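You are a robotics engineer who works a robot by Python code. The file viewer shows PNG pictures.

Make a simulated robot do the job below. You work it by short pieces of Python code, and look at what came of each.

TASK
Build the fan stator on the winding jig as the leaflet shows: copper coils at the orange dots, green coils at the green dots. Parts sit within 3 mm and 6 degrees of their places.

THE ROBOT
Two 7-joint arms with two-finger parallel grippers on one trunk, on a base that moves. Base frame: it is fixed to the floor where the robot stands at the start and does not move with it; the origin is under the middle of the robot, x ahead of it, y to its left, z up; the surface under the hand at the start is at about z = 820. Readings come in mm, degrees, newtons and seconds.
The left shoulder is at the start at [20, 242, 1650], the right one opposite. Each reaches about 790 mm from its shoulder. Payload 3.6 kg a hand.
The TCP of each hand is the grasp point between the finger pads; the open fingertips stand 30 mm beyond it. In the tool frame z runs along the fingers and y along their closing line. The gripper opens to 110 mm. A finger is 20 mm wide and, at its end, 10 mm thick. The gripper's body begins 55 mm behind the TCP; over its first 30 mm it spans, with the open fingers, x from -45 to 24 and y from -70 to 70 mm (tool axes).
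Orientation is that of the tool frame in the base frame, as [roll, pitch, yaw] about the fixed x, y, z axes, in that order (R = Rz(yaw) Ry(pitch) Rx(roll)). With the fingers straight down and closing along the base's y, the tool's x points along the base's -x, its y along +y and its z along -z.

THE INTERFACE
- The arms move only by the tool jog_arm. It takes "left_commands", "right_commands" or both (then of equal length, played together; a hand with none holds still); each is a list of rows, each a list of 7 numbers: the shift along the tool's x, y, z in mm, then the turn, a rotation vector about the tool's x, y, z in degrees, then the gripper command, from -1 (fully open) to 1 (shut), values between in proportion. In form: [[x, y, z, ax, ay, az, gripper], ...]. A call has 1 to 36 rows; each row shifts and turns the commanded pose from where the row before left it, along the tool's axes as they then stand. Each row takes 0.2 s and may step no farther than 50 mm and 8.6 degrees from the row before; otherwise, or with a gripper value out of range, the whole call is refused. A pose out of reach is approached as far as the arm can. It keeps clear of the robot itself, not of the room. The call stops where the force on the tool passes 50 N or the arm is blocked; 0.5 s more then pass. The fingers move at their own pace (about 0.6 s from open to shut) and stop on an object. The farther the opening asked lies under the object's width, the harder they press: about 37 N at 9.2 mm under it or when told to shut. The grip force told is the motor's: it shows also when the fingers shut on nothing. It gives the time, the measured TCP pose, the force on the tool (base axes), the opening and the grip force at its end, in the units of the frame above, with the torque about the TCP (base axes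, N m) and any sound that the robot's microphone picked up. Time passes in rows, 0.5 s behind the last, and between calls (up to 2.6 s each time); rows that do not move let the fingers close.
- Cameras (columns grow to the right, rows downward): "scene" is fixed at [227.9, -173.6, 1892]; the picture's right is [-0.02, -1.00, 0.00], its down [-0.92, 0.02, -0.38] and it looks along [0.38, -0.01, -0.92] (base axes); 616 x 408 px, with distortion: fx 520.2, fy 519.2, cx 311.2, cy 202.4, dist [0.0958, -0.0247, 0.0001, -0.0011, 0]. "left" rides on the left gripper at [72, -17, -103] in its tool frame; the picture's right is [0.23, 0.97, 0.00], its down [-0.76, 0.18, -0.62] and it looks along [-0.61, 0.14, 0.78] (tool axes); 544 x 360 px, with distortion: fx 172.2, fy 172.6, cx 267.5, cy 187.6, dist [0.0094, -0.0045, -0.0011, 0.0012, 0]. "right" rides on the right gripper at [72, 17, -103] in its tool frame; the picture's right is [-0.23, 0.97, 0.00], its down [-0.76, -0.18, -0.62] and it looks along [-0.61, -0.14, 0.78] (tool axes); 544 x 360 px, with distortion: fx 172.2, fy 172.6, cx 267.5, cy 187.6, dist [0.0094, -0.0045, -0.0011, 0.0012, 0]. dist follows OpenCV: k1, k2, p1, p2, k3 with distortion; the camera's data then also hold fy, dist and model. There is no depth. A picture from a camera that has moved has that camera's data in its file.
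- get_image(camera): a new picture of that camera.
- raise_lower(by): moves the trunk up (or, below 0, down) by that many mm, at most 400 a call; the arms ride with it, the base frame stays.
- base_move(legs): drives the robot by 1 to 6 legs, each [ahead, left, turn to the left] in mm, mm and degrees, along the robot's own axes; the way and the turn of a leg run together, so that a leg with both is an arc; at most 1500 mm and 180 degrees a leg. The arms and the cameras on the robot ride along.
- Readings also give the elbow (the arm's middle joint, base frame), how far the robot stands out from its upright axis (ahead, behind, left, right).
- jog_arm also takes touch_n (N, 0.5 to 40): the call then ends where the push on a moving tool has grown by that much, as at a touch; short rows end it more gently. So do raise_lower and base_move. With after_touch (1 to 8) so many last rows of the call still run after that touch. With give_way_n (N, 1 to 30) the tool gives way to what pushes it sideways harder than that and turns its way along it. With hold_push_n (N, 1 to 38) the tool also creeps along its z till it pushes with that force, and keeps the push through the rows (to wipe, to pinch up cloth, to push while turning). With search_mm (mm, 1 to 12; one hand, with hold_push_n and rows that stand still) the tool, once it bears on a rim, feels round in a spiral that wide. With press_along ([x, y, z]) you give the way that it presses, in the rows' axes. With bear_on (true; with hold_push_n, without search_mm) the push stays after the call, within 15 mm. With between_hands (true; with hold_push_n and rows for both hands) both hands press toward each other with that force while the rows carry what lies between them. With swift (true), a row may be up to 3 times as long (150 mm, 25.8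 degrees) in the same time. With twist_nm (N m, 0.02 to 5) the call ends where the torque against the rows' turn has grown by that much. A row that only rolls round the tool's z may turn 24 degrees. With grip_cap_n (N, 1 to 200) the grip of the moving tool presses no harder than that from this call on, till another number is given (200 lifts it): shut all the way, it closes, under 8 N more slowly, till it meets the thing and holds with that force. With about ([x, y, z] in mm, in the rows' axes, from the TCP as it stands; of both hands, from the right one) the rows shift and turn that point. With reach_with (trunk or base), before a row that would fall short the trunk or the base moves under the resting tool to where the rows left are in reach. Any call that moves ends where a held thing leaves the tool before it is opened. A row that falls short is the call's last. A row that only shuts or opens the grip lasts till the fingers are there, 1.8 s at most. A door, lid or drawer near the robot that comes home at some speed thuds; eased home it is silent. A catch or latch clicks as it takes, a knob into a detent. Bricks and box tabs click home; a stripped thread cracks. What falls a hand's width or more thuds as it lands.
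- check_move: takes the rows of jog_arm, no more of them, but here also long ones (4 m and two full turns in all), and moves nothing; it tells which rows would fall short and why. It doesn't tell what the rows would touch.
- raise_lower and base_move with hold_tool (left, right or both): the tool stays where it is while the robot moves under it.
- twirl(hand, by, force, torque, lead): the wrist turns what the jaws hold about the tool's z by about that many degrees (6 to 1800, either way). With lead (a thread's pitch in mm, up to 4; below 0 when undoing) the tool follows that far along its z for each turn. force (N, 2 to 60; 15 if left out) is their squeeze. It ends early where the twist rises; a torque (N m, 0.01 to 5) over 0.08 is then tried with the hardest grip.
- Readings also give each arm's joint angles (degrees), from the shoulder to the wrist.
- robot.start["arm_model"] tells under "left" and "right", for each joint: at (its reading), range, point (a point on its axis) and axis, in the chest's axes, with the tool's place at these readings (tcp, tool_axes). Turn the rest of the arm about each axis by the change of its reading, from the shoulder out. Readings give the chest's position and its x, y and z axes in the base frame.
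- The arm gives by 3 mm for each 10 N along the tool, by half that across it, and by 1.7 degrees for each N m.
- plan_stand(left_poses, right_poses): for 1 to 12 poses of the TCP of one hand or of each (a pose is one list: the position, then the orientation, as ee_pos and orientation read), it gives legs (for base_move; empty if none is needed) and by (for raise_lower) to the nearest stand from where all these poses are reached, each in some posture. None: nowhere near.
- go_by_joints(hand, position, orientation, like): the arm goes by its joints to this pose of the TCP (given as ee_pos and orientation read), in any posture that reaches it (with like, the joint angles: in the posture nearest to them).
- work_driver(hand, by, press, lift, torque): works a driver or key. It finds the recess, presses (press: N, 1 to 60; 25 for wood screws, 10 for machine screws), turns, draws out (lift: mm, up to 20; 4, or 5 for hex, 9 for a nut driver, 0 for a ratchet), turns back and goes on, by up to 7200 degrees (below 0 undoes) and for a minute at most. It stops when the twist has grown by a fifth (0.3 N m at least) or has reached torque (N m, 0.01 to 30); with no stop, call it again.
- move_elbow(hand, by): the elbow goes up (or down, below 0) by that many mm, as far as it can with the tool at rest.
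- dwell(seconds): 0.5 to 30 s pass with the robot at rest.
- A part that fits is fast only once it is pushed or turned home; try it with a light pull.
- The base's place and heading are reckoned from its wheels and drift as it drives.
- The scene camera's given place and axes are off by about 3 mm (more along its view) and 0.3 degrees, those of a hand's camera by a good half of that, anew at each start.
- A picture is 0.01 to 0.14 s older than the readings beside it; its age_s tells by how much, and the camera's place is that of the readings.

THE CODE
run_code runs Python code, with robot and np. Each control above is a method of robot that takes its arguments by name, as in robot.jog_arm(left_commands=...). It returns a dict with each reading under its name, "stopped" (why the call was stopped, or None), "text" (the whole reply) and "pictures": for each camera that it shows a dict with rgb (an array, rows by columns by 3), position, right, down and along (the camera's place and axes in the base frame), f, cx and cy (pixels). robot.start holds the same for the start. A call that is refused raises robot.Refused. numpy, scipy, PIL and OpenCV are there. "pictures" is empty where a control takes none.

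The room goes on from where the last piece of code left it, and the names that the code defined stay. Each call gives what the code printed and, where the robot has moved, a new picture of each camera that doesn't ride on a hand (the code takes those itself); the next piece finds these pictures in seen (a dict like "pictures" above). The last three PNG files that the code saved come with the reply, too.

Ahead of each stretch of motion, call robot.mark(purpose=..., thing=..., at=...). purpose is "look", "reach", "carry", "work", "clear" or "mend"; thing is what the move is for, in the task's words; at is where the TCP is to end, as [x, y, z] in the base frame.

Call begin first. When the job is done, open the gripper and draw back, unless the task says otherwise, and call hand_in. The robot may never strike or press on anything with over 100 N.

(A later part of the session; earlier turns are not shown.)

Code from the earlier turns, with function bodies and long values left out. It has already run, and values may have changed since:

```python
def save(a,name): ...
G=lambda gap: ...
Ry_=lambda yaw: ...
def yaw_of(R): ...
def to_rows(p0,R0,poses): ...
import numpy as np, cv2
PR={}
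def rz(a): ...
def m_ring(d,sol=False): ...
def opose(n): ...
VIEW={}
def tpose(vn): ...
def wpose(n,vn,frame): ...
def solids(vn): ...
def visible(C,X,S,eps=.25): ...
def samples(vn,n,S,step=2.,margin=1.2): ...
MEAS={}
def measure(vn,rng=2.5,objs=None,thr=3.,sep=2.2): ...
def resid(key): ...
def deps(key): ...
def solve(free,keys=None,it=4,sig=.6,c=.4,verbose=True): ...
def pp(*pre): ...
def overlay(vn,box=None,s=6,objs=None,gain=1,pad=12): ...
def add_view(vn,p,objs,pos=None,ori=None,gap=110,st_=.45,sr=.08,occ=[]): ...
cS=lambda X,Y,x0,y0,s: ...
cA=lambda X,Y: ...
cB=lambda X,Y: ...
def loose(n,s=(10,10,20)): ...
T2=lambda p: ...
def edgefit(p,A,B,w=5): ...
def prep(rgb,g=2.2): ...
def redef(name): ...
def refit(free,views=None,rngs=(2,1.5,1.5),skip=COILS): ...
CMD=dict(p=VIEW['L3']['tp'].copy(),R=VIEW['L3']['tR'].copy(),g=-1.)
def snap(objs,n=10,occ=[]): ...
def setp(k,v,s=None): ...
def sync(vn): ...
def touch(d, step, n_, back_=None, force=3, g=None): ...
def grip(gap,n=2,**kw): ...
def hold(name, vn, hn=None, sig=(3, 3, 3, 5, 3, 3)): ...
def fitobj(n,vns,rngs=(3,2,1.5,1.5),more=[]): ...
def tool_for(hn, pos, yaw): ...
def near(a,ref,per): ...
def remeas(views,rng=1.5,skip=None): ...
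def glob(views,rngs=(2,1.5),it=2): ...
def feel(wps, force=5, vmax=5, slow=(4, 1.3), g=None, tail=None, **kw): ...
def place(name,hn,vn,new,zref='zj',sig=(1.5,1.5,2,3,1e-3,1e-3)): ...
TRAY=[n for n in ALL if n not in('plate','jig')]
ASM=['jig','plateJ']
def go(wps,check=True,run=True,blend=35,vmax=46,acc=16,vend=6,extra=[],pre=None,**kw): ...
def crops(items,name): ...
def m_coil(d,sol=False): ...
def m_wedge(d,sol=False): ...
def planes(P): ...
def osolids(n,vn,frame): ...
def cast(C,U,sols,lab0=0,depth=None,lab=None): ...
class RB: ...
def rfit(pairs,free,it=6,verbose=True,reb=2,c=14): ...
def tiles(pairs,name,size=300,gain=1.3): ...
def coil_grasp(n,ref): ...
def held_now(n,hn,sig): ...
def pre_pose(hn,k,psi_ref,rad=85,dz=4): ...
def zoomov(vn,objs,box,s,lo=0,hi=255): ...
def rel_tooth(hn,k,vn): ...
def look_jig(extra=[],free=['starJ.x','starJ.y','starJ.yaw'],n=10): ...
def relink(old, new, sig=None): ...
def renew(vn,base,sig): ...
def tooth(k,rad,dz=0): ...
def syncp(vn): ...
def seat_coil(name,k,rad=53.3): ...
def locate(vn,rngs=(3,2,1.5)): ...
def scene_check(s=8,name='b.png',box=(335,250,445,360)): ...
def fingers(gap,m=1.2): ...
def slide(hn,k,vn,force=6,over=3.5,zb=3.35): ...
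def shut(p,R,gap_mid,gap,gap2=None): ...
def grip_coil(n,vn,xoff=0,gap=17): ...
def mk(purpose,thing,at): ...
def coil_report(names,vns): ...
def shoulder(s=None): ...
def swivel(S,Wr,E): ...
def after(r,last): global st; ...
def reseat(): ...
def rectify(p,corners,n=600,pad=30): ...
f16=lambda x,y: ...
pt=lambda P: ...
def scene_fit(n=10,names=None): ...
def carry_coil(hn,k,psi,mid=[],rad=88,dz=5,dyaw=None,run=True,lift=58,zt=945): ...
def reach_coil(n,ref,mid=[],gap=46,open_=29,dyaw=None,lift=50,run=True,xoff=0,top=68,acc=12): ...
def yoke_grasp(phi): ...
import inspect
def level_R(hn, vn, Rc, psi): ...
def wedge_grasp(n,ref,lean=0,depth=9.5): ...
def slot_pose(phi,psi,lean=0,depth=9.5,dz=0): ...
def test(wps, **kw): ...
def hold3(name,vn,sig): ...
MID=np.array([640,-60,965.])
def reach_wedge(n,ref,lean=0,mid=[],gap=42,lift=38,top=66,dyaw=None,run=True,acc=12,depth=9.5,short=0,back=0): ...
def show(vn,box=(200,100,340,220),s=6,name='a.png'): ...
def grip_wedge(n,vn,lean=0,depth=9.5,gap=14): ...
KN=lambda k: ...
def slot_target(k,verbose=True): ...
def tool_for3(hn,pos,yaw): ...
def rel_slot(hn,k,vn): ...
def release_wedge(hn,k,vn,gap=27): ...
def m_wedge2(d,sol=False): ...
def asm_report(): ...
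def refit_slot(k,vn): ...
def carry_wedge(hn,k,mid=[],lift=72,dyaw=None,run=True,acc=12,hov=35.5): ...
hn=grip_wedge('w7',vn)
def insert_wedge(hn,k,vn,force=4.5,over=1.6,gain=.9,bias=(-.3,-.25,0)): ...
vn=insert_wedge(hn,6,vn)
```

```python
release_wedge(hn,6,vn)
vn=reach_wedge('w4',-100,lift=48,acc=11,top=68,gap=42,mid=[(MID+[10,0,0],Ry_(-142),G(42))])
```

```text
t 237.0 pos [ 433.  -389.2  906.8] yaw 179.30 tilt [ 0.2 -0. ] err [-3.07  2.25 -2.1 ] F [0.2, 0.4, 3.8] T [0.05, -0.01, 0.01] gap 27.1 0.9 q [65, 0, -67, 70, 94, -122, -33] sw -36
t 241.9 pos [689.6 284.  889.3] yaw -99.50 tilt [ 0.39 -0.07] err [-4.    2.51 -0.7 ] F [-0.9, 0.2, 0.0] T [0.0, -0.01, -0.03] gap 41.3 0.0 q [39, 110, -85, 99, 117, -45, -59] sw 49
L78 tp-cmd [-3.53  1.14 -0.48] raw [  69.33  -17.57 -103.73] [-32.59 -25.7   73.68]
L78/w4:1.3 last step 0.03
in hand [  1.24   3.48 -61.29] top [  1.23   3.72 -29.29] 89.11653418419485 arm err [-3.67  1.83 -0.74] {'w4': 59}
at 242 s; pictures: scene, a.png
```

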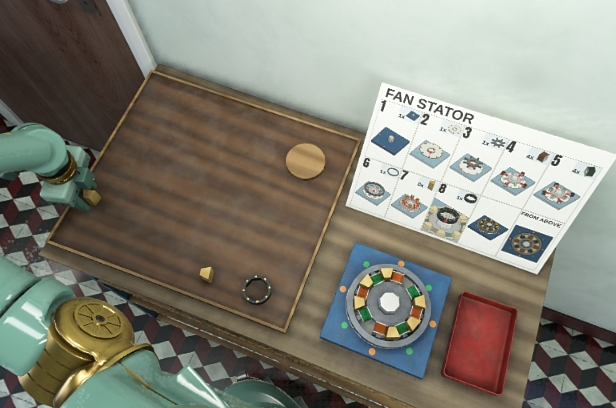

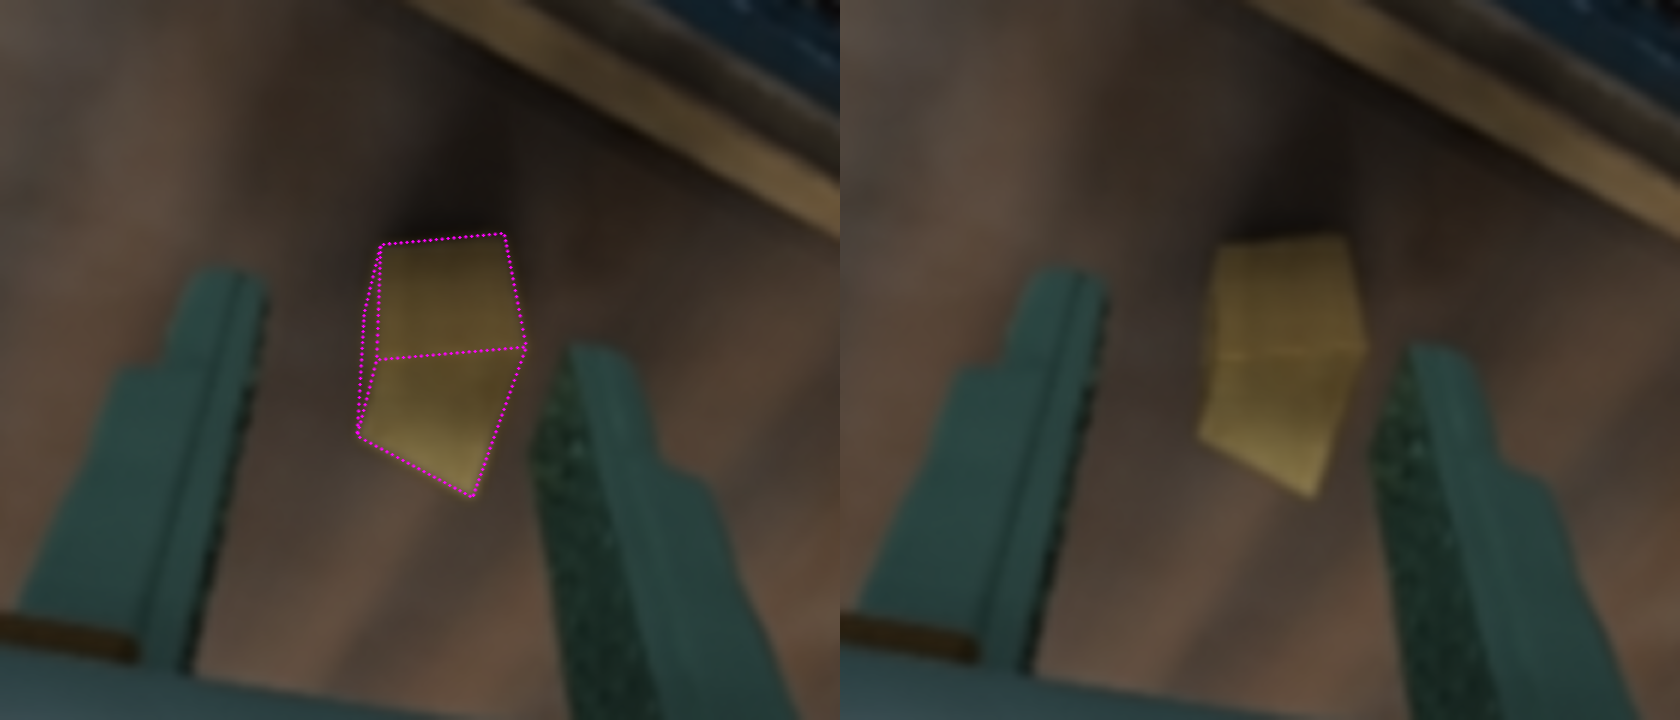

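```python
hn=grip_wedge('w4',vn,depth=8.5); sn=asm_report(); 
box=(335,250,445,360); a=overlay(sn,box,7); b=cv2.resize(VIEW[sn]['p']['rgb'][box[1]:box[3],box[0]:box[2]],a.shape[1::-1],interpolation=cv2.INTER_CUBIC); save(np.hstack([a,b]),'b.png')
```

```text
t 243.0 pos [692.1 282.1 890.8] yaw -99.90 tilt [0.41 0.03] err [-1.52  0.62 -0.2 ] F [0.2, -0.2, 0.4] T [0.01, 0.0, 0.03] gap 18.1 15.4 q [40, 110, -84, 99, 117, -46, -60] sw 49
L79 tp-cmd [-0.64 -0.02 -0.32] raw [  71.02  -16.82 -103.  ] [-32.53 -25.89  73.81]
L79/w4H:1.1 last step 0.05
prior [ -0.06   0.   -62.68]
w4H. x=0.47(0.33) y=-0.32(0.18) z=-62.96(0.43) yaw=90.26(0.46) rx=0.03(0.36) ry=0.25(0.34)
star [-0.12  0.54 10.9 ] 0.5020751876341798
K0 to jig [54.4   1.01  3.3 ] dyaw 2.5 to star [54.73  0.08 -7.6 ]
K4 to jig [53.02 -0.43  3.3 ] dyaw 1.1 to star [52.7  -0.45 -7.6 ]
K-2 to jig [53.72 -0.1   3.3 ] dyaw 0.3 to star [54.17 -0.25 -7.6 ]
K2 to jig [54.59  1.7   3.3 ] dyaw 1.6 to star [54.15  0.9  -7.6 ]
K-1 to jig [52.84  0.76  3.6 ] dyaw 1.0 to star [53.39  0.2  -7.3 ]
K3 to jig [52.84  0.28  3.6 ] dyaw 0.3 to star [52.3  -0.09 -7.3 ]
K1 to jig [52.28  1.42  3.6 ] dyaw 1.4 to star [52.2   0.42 -7.3 ]
K-3 to jig [53.24 -0.59  3.6 ] dyaw -0.1 to star [53.33 -0.52 -7.3 ]
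yoke [-1.33  0.36 10.8 ]
W0 [57.14  1.57  3.25] dyaw -0.4
W1 [57.72  1.33  3.25] dyaw 1.1
W2 [59.27 -0.02  3.25] dyaw 0.7
W4 [57.12 -0.05  3.25] dyaw 0.2
W5 [56.1  -0.    3.25] dyaw 1.4
W6 [57.39 -0.06  3.25] dyaw 0.7
at 243 s; pictures: scene, a.png, b.png
```

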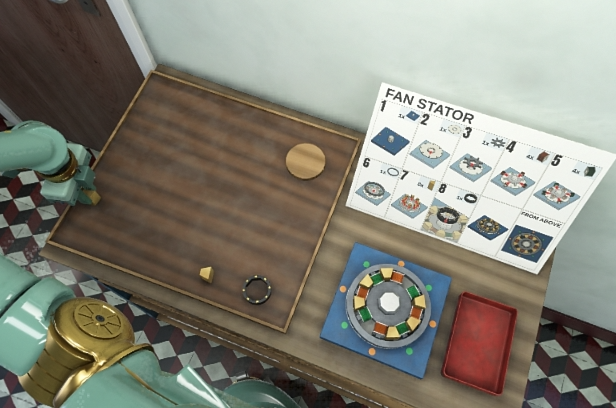

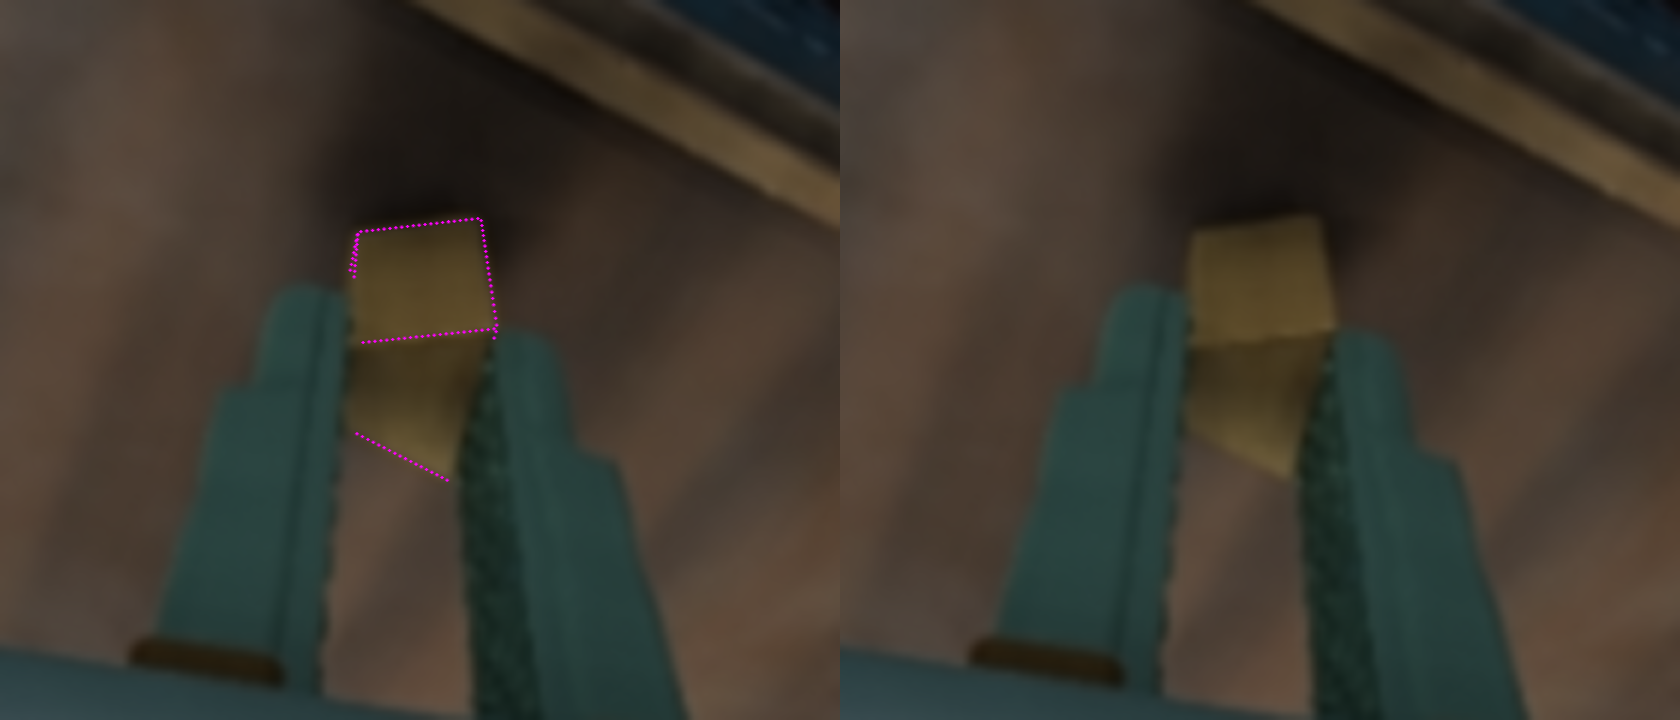

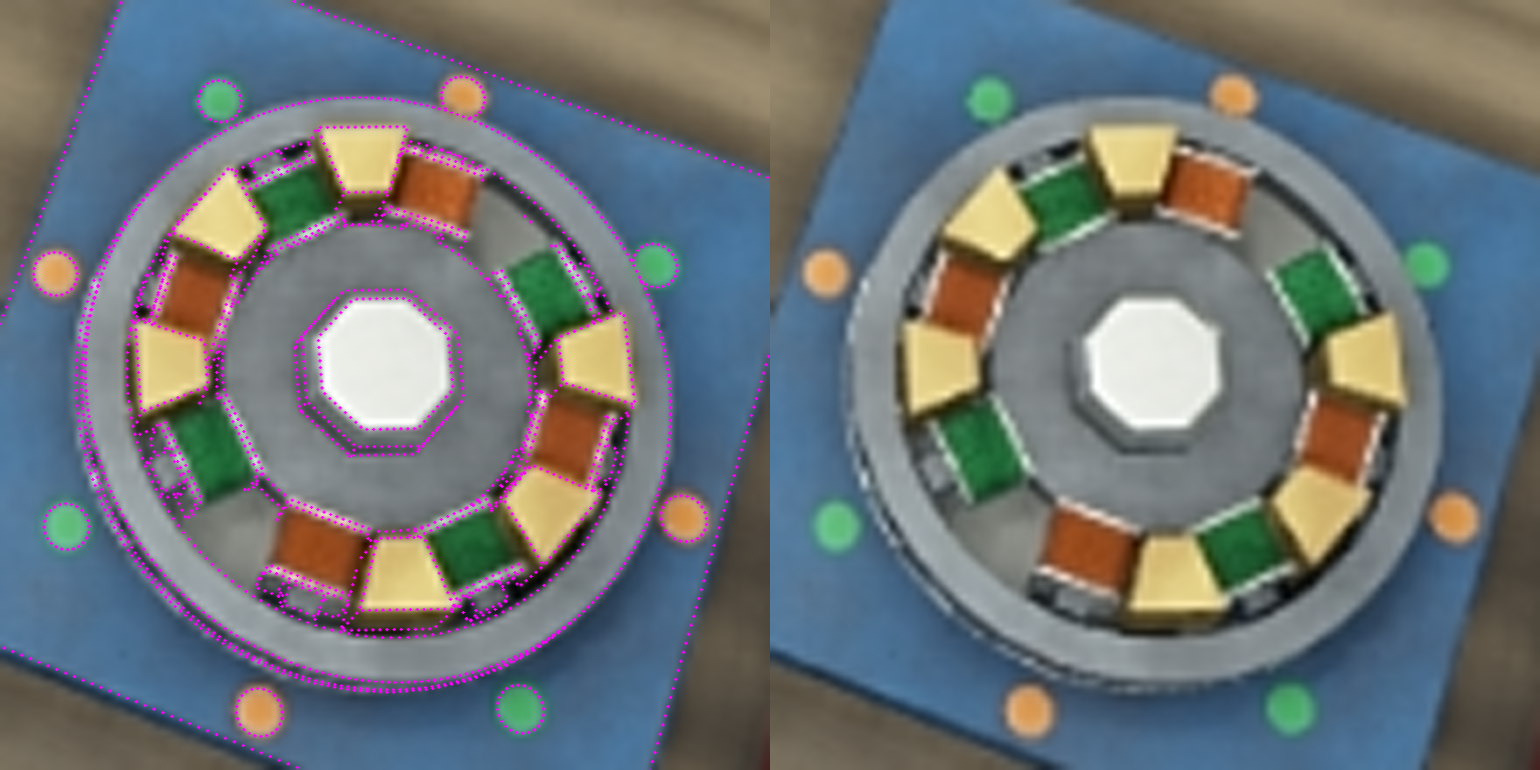

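```python
vn=carry_wedge(hn,7,acc=11,lift=76,mid=[(MID+[10,0,10],Ry_(-119),None)])
```

```text
slot 7 phi 314.0 s 57.1 w 0.7 clear [0.65 0.68 0.86]
t 248.0 pos [ 479.  -375.3  943. ] yaw -136.10 tilt [ 0.42 -0.01] err [ 1.72 -1.47 -2.45] F [-0.3, 0.2, -0.5] T [0.0, 0.02, -0.01] gap 18.3 15.0 q [66, 5, -62, 75, 100, -130, 14] sw -37
L80 tp-cmd [ 2.22 -3.13 -2.5 ] raw [  70.38  -15.79 -103.12] [-32.62 -25.8   73.83]
w4H [('L80', 38, 0.32)] w4H. x=0.67(0.33) y=-0.26(0.20) z=-62.76(0.47) yaw=90.18(0.48) rx=-0.04(0.35) ry=0.30(0.35)
arm err [ 3.75 -1.36 -1.48] rel (array([ 3.88,  1.9 , 34.21]), np.float64(0.07), array([-0.16, -0.25, 57.3 ])) {'jig': 349, 'plateJ': 76, 'starJS21': 71, 'yokeJ': 289, 'W0': 51, 'W1': 48, 'W2': 51, 'W4': 34, 'W5': 31, 'w4H': 38}
at 248 s; pictures: scene, a.png
```

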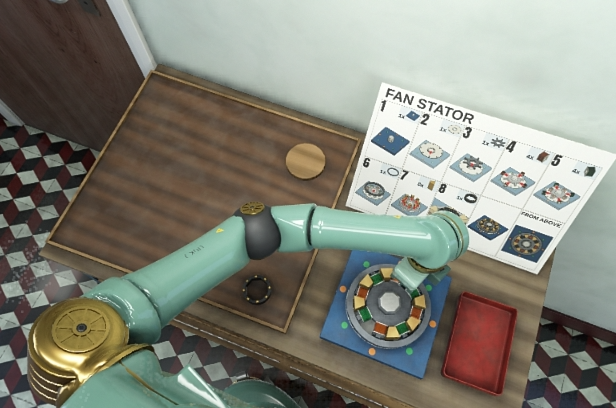

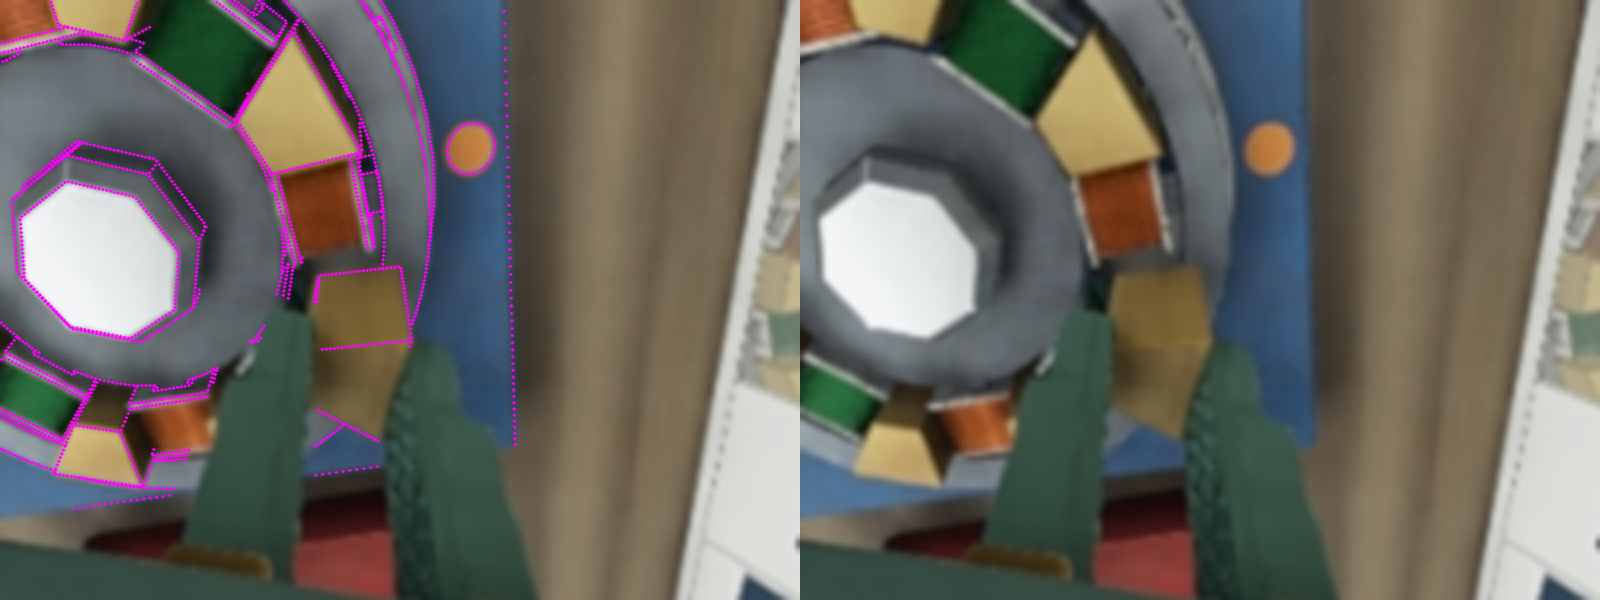

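```python
vn=insert_wedge(hn,7,vn,gain=.93,bias=(-.15,0,0))
```

```text
t 250.6 pos [ 476.  -373.3  908.8] yaw -136.20 tilt [ 0.42 -0.01] err [-1.11  0.52  0.65] F [-1.0, 0.7, 2.2] T [0.01, 0.01, -0.01] gap 18.3 14.9 q [63, 4, -62, 73, 94, -125, 9] sw -37
L81 tp-cmd [-0.14 -0.66  1.25] raw [  71.64  -15.79 -104.51] [-32.5  -25.74  73.79]
w4H [('L81', 20, 0.15)] w4H. x=0.39(0.41) y=-0.03(0.22) z=-62.60(0.47) yaw=90.02(0.49) rx=-0.02(0.38) ry=0.32(0.35)
rel (array([0.52, 1.04, 0.48]), np.float64(-0.09), array([-0.18, -0.22, 57.3 ]))
at 251 s; pictures: scene, a.png
```

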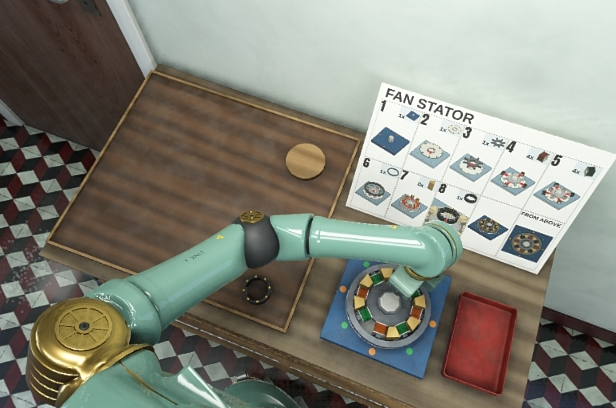

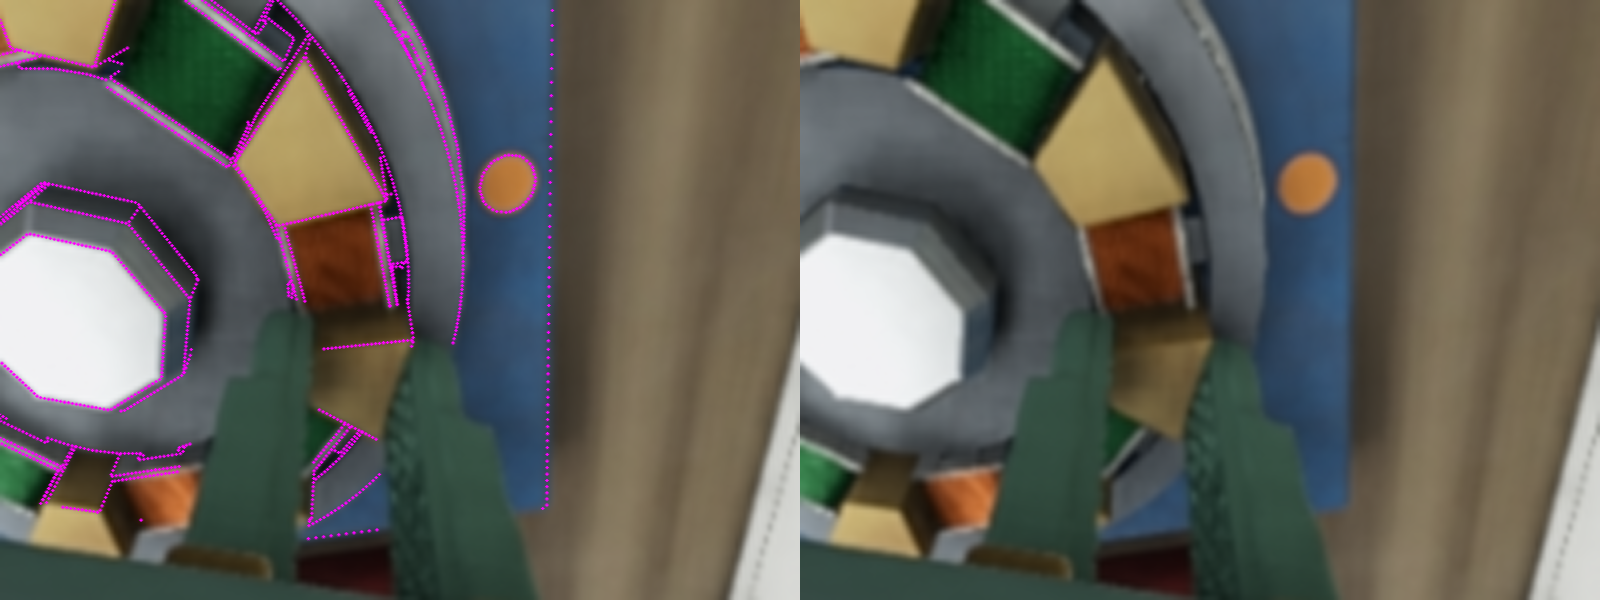

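```python
release_wedge(hn,7,vn)
mk('clear','wedge',CMD['p']+[0,0,90])
r=robot.raise_lower(by=90); after(r,(CMD['p']+[0,0,90],CMD['R'],CMD['g'])); print(r['text'][:300]); print(shoulder(),r['right_ee_pos'])
vn=snap(ASM,n=12); locate(vn); print(tpose(vn)[0]-CMD['p'],yaw_of(tpose(vn)[1]),yaw_of(CMD['R']),tpose(vn)[1][:,2]*57.3,CMD['R'][:,2]*57.3)
show(vn,(120,20,380,220),3)
```

```text
t 251.2 pos [ 475.6 -373.4  907.9] yaw -136.20 tilt [ 0.42 -0.01] err [-2.14 -0.07 -2.17] F [-0.6, -0.1, 0.0] T [0.02, 0.03, 0.01] gap 27.0 0.1 q [63, 4, -62, 73, 93, -124, 9] sw -37
t 252.9 pos [ 476.6 -373.3  996.4] yaw -136.10 tilt [ 0.49 -0.08] err [-1.14  0.03 -3.67] F [-0.2, -0.2, -0.1] T [-0.01, 0.0, 0.02] gap 27.0 0.0 q [65, 4, -68, 66, 95, -116, 3] sw -31
time: 252.9
left_ee_pos: [476.6, -373.3, 996.4]
left_orientation: [179.6, -0.3, 43.9]
left_wrist_force: [-0.2, -0.2, -0.1]
left_wrist_torque: [-0.01, 0.0, 0.02]
left_finger_gap: 27.0
left_grasp_force: 0.0
left_joint angles: [65.1, 4.0, -68.5, 65.7, 94.6, -115.7, 2.6]
left_elbow: [501.4, -85.9, 1181.
[ 307.94  118.29 1319.55] [-6.9, -333.0, 699.5]
L82 tp-cmd [-0.41 -1.37 -3.44] raw [  71.02  -15.69 -103.74] [-32.45 -25.85  73.79]
[ 0.28 -0.47 -2.41] -136.0475391907269 -136.16766166400228 [  0.54  -0.11 -57.3 ] [  0.15  -0.2  -57.3 ]
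at 253 s; pictures: scene, a.png
```

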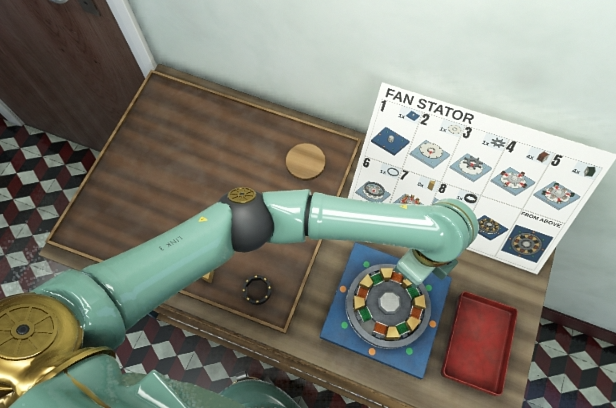

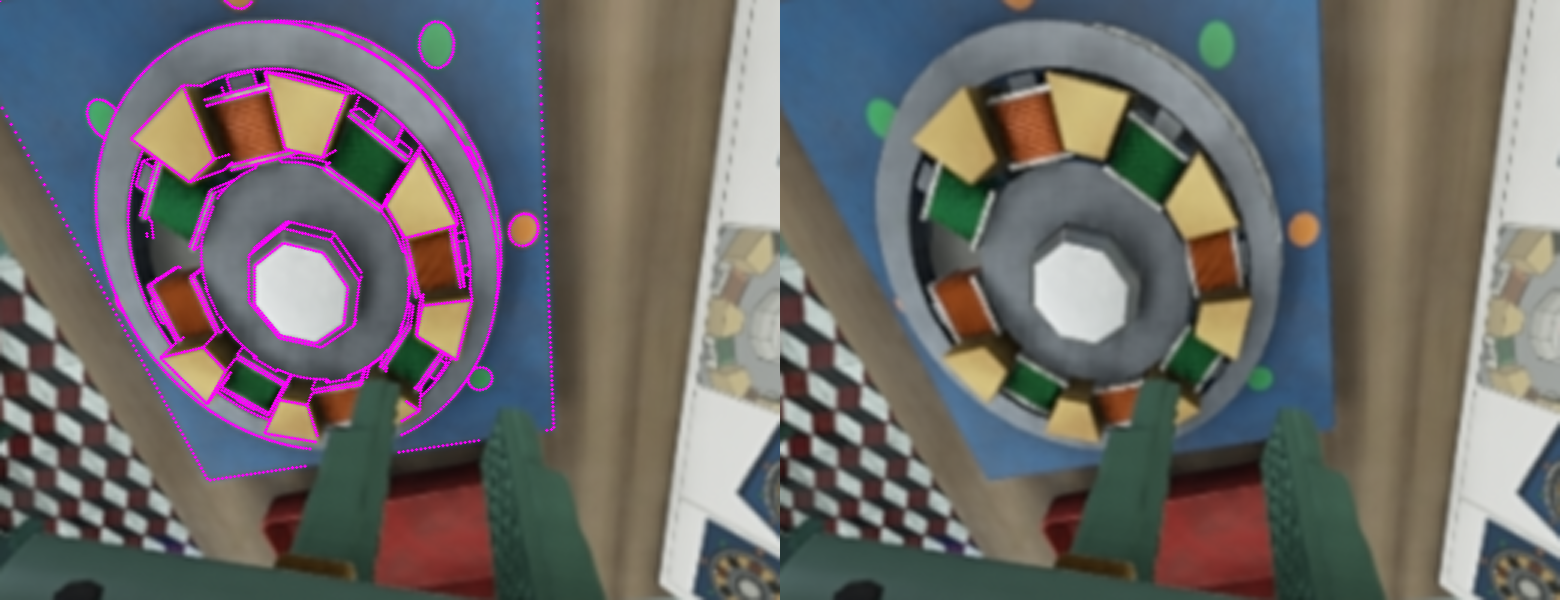

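```python
syncp(vn); n='w8'; pg,Rg=wedge_grasp(n,-190,0,8.5); mk('reach','wedge',pg)
W=[([545,-110,985],Ry_(-172),G(42)),(pg+[0,0,68],Rg,None),(pg,Rg,None)]
r=go(W,blend=[90,28],vend=3,acc=10,vmax=42)
vn=snap(TRAY+ASM); locate(vn); loose(n,(3,3,4)); rfit([(vn,n)],[n+'.'],it=6); t,R=wpose(n,vn,'t')
print('in hand',t,np.degrees(np.arctan2(R[1,0],R[0,0])),'arm err',tpose(vn)[0]-CMD['p'],{o:len(MEAS[(vn,o)]['t']) for o in VIEW[vn]['objs'] if (vn,o) in MEAS}); show(vn)
save(255*(np.clip(overlay(vn,box=(0,0,544,250),s=3),0,255)/255)**.75,'b.png')
```

```text
t 256.3 pos [511.3  30.8 892.3] yaw 169.90 tilt [ 0.38 -0.17] err [-1.62  0.96  1.3 ] F [0.2, -0.3, -0.1] T [-0.05, 0.03, -0.01] gap 41.3 0.0 q [20, 72, -63, 126, 69, -80, -64] sw 8
L83 tp-cmd [-1.68 -0.8   0.6 ] raw [  72.52  -15.25 -101.82] [-32.51 -25.98  73.65]
L83/w8:1.3 last step 0.02
in hand [  0.39   0.43 -63.62] 90.48162091699396 arm err [-0.14  0.45  0.62] {'w8': 55, 'ring': 164, 'jig': 105, 'plateJ': 51, 'yokeJ': 107, 'W2': 15, 'W4': 23}
at 256 s; pictures: scene, a.png, b.png
```

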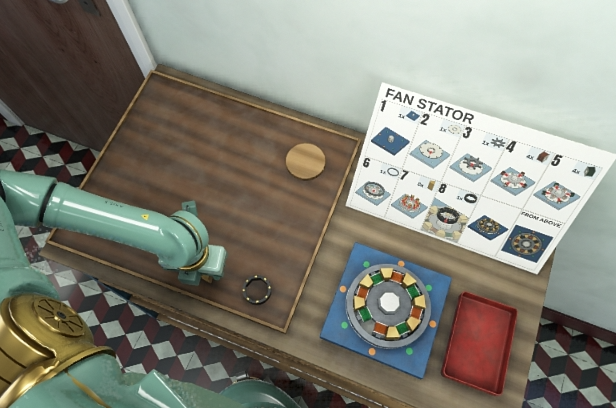

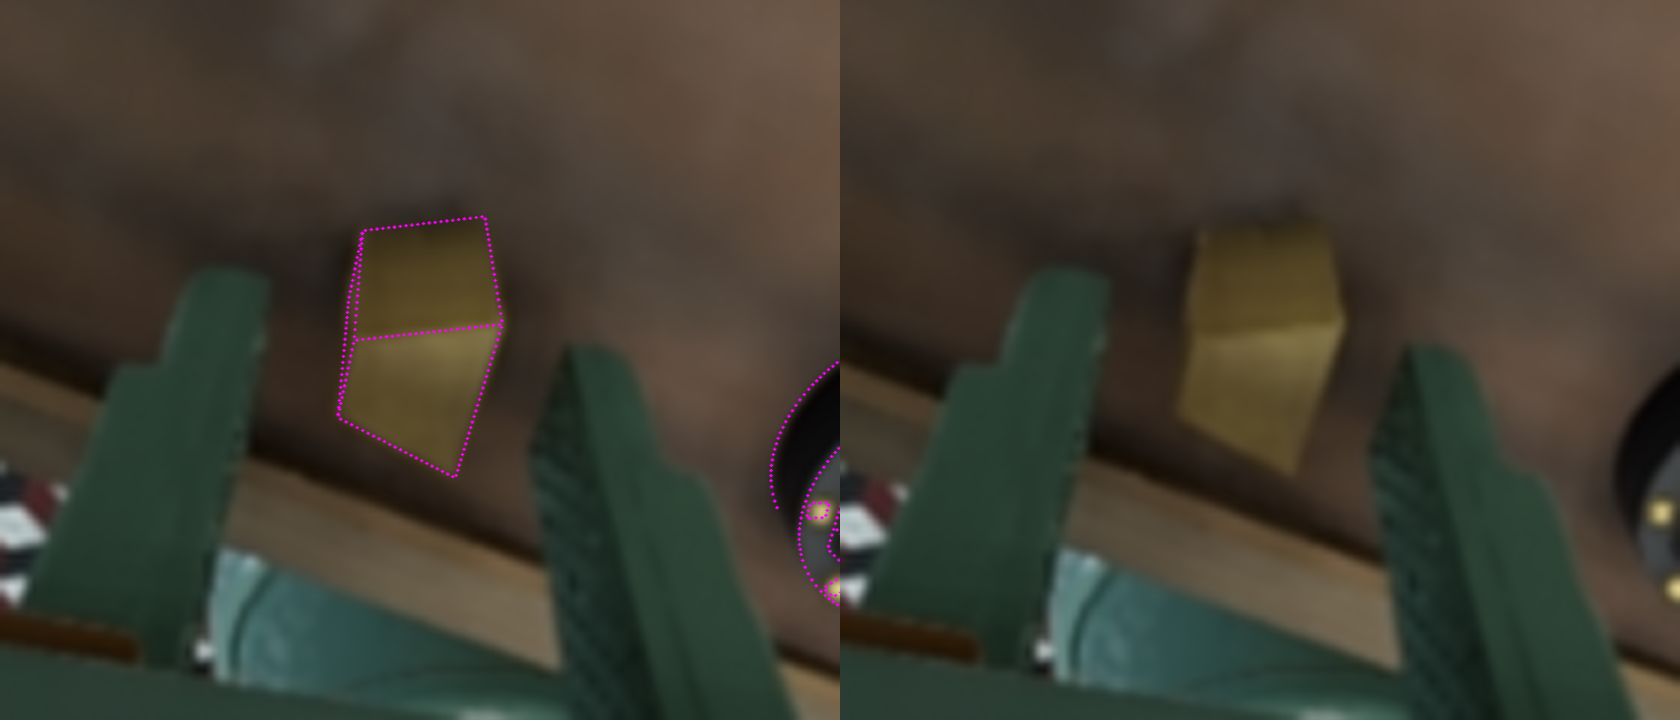

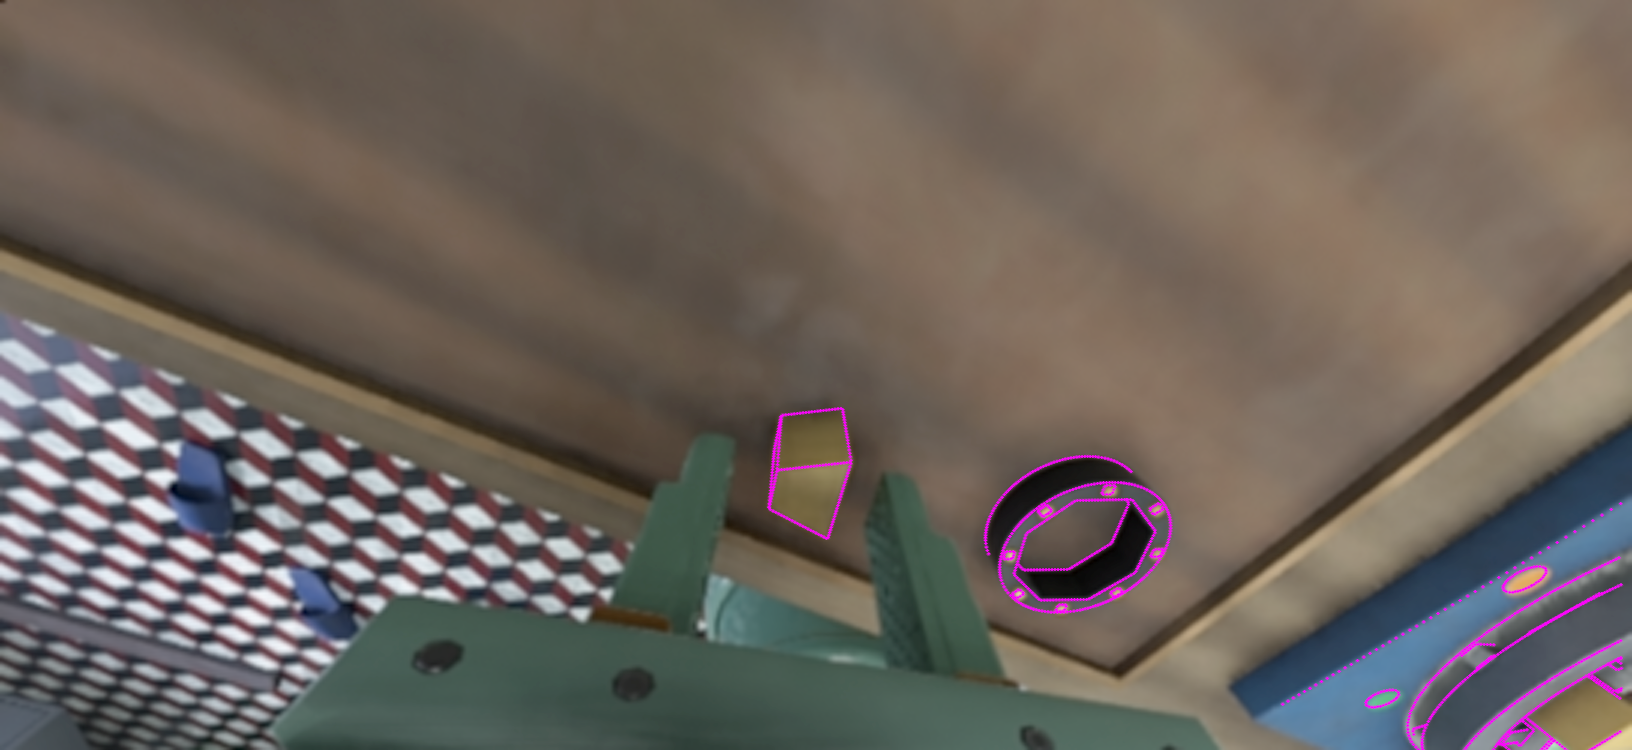

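```python
hn=grip_wedge('w8',vn,depth=8.5); sn=asm_report()
vn=carry_wedge(hn,3,acc=10,lift=66,dyaw=-126)
```

```text
t 257.4 pos [510.1  30.7 891.2] yaw 170.70 tilt [ 0.39 -0.06] err [-2.58  1.06  0.2 ] F [-0.5, -0.5, -0.3] T [0.0, -0.02, 0.02] gap 18.3 15.0 q [20, 72, -63, 126, 69, -80, -64] sw 8
L84 tp-cmd [-2.12 -0.56  0.29] raw [  73.42  -15.86 -103.39] [-32.62 -25.83  73.65]
L84/w8H:1.2 last step 0.02
prior [ -0.07   0.   -63.14]
w8H. x=0.24(0.35) y=-0.11(0.17) z=-63.24(0.43) yaw=90.07(0.47) rx=-0.38(0.36) ry=0.12(0.33)
star [-0.11  0.5  10.9 ] 0.5273629949611731
K0 to jig [54.35  1.15  3.3 ] dyaw 1.7 to star [54.65  0.23 -7.6 ]
K4 to jig [52.96 -0.32  3.3 ] dyaw 1.0 to star [52.66 -0.39 -7.6 ]
K-2 to jig [53.71 -0.12  3.3 ] dyaw 0.4 to star [54.13 -0.32 -7.6 ]
K2 to jig [54.72  1.58  3.3 ] dyaw 1.6 to star [54.31  0.78 -7.6 ]
K-1 to jig [52.86  0.54  3.6 ] dyaw 0.9 to star [53.37 -0.03 -7.3 ]
K3 to jig [52.84  0.32  3.6 ] dyaw 0.5 to star [52.34 -0.07 -7.3 ]
K1 to jig [52.32  1.43  3.6 ] dyaw 1.4 to star [52.24  0.44 -7.3 ]
K-3 to jig [53.24 -0.67  3.6 ] dyaw -0.1 to star [53.32 -0.66 -7.3 ]
yoke [-1.4   0.47 10.8 ]
W0 [57.14  1.59  3.25] dyaw -0.4
W1 [57.73  1.33  3.25] dyaw 1.0
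W2 [59.26 -0.01  3.25] dyaw 0.9
W4 [57.11 -0.02  3.25] dyaw 0.3
W5 [56.12 -0.03  3.25] dyaw 1.2
W6 [57.4  -0.07  3.25] dyaw 0.8
W7 [57.3   1.8   3.25] dyaw -0.2
slot 3 phi 134.0 s 58.9 w -0.1 clear [0.99 1.06 1.66]
t 262.1 pos [ 395.5 -290.6  945.6] yaw 44.40 tilt [-0.14 -0.14] err [-0.53  0.4  -0.12] F [0.0, -0.5, 0.3] T [-0.01, -0.03, -0.01] gap 18.3 14.8 q [49, 12, -69, 92, 89, -123, -159] sw -38
L85 tp-cmd [-1.9  -0.17  0.36] raw [  74.64  -17.82 -104.24] [-32.6  -25.7   73.81]
w8H [('L85', 40, 0.24)] w8H. x=0.56(0.32) y=-0.03(0.17) z=-62.85(0.45) yaw=90.00(0.47) rx=-0.20(0.33) ry=0.21(0.32)
arm err [-0.67 -1.26  0.98] rel (array([-0.31,  0.98, 36.87]), np.float64(0.46), array([ 0.05, -0.12, 57.3 ])) {'jig': 354, 'plateJ': 17, 'starJS22': 66, 'yokeJ': 289, 'W0': 34, 'W1': 29, 'W4': 37, 'W5': 31, 'W6': 64, 'W7': 37, 'w8H': 40}
at 262 s; pictures: scene, a.png
```

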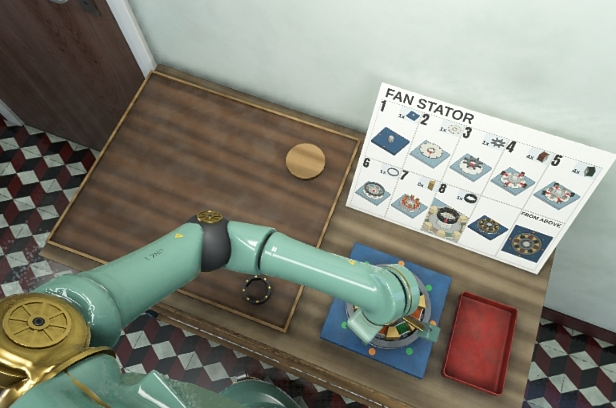

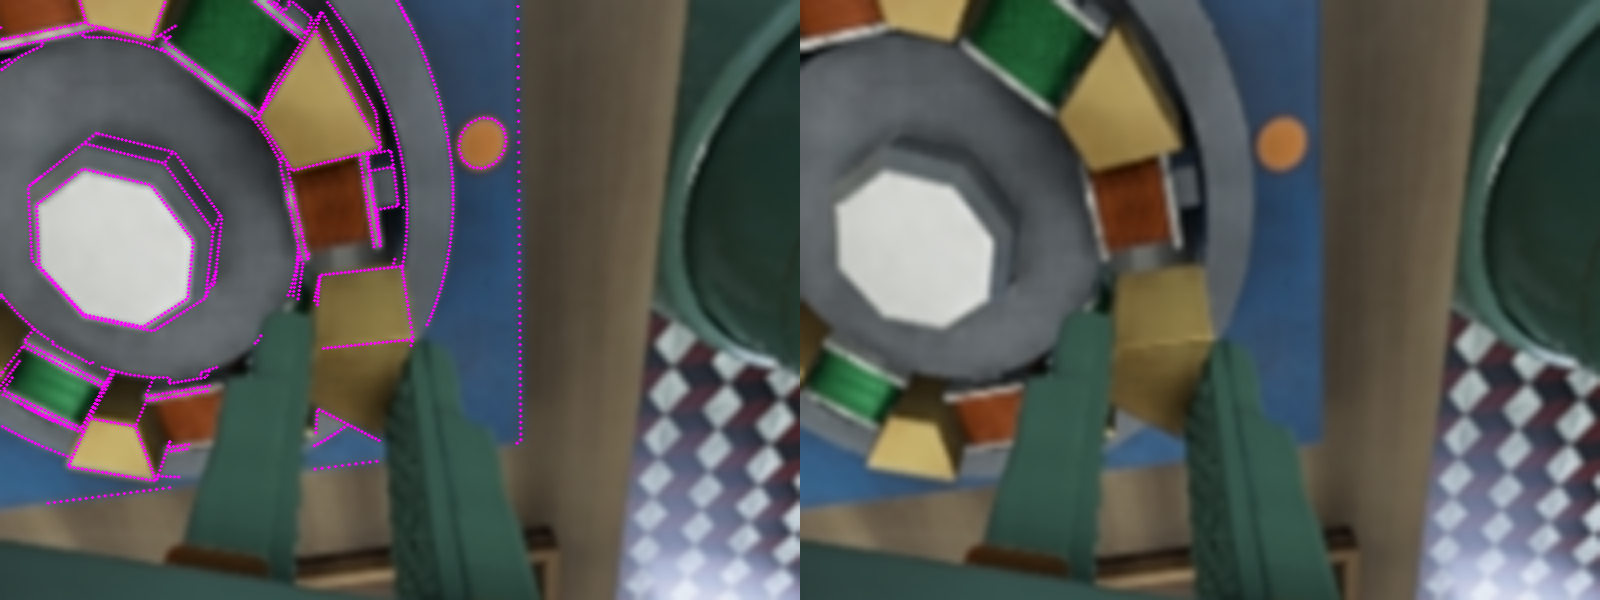

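```python
vn=insert_wedge(hn,3,vn,gain=.9,bias=(.15,-.3,0))
```

```text
t 265.0 pos [ 395.2 -290.7  910.3] yaw 44.40 tilt [-0.14 -0.28] err [-0.75  1.04  2.06] F [-0.2, -0.5, 0.3] T [0.01, -0.04, -0.03] gap 18.3 14.4 q [46, 11, -69, 88, 82, -116, -165] sw -40 stopped in row 12 (left hand): the force on the tool changed by as much as was asked; the 
L86 tp-cmd [-1.59 -0.63 -0.81] raw [  74.95  -17.72 -101.68] [-32.63 -25.57  73.78]
w8H [('L86', 19, 0.23)] w8H. x=0.11(0.39) y=-0.07(0.21) z=-63.06(0.47) yaw=90.01(0.48) rx=-0.41(0.37) ry=0.02(0.33)
rel (array([ 0.18,  2.04, -0.32]), np.float64(0.53), array([-0.17,  0.01, 57.3 ]))
at 265 s; pictures: scene, a.png
```

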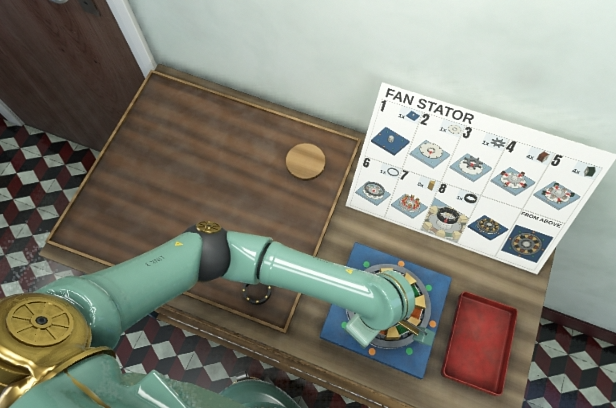

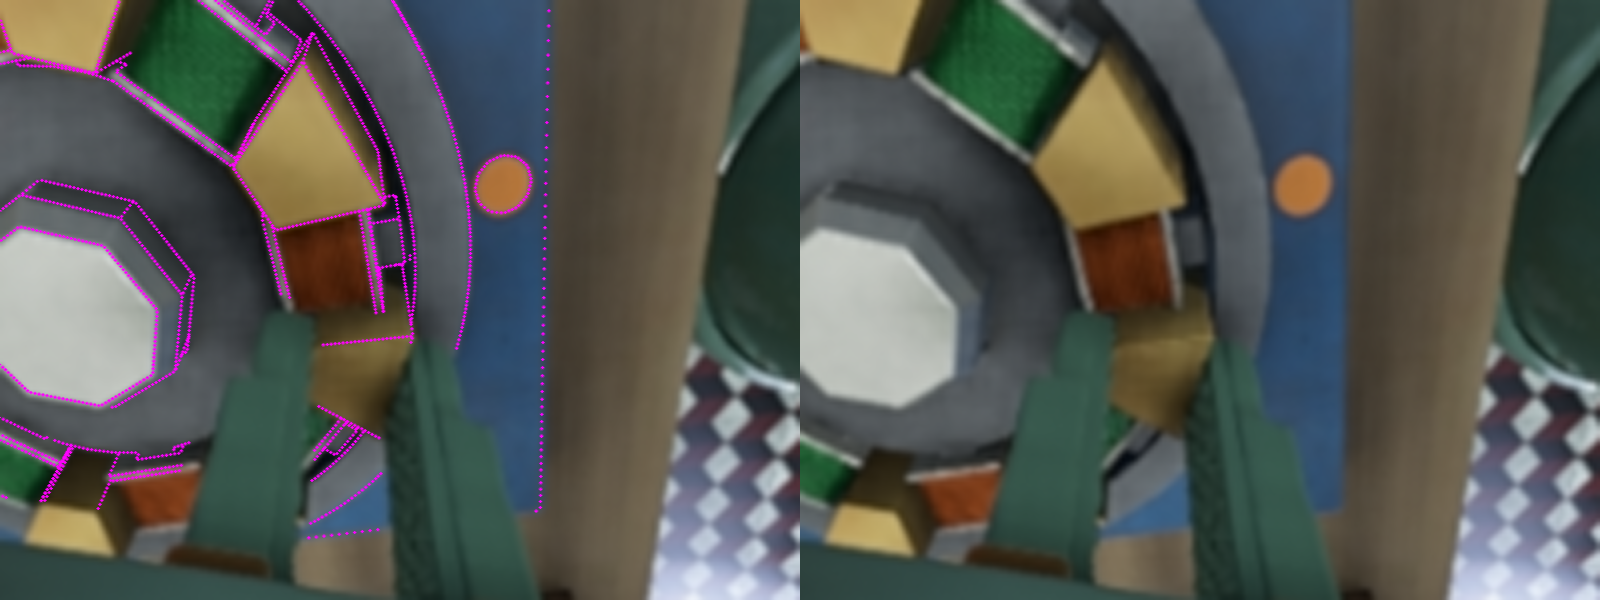

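```python
syncp(vn); d=rz(134)@[-.8,-1.8,.3]; mk('carry','wedge',CMD['p']+d)
pl=[(CMD['p']+d*.5,CMD['R'],CMD['g']),(CMD['p']+d,CMD['R'],CMD['g'])]
r=robot.jog_arm(left_commands=to_rows(CMD['p'],CMD['R'],pl)); after(r,pl[-1])
vn=snap(ASM+[hn],n=12); locate(vn); fitobj(hn,[vn],rngs=(1.5,1.5)); print('rel',rel_slot(hn,3,vn)); show(vn,(180,70,380,220),4)
print(opose('ring'),PR['ring.yaw']); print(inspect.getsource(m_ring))
```

```text
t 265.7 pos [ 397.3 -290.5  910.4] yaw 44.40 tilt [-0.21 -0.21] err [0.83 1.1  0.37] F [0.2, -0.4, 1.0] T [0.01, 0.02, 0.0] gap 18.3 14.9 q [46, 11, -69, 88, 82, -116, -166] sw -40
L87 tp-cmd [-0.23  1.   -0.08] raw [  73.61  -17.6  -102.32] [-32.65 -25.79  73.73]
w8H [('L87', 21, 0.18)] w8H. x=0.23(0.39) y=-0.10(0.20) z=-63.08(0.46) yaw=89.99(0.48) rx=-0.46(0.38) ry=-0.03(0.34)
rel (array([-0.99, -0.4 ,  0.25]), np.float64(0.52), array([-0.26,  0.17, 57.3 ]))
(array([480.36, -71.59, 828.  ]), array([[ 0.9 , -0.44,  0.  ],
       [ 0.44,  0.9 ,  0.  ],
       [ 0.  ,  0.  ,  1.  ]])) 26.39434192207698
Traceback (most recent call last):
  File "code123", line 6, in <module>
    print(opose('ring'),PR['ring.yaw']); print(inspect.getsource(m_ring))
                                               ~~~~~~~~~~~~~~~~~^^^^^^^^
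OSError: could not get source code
at 266 s; pictures: scene, a.png
```

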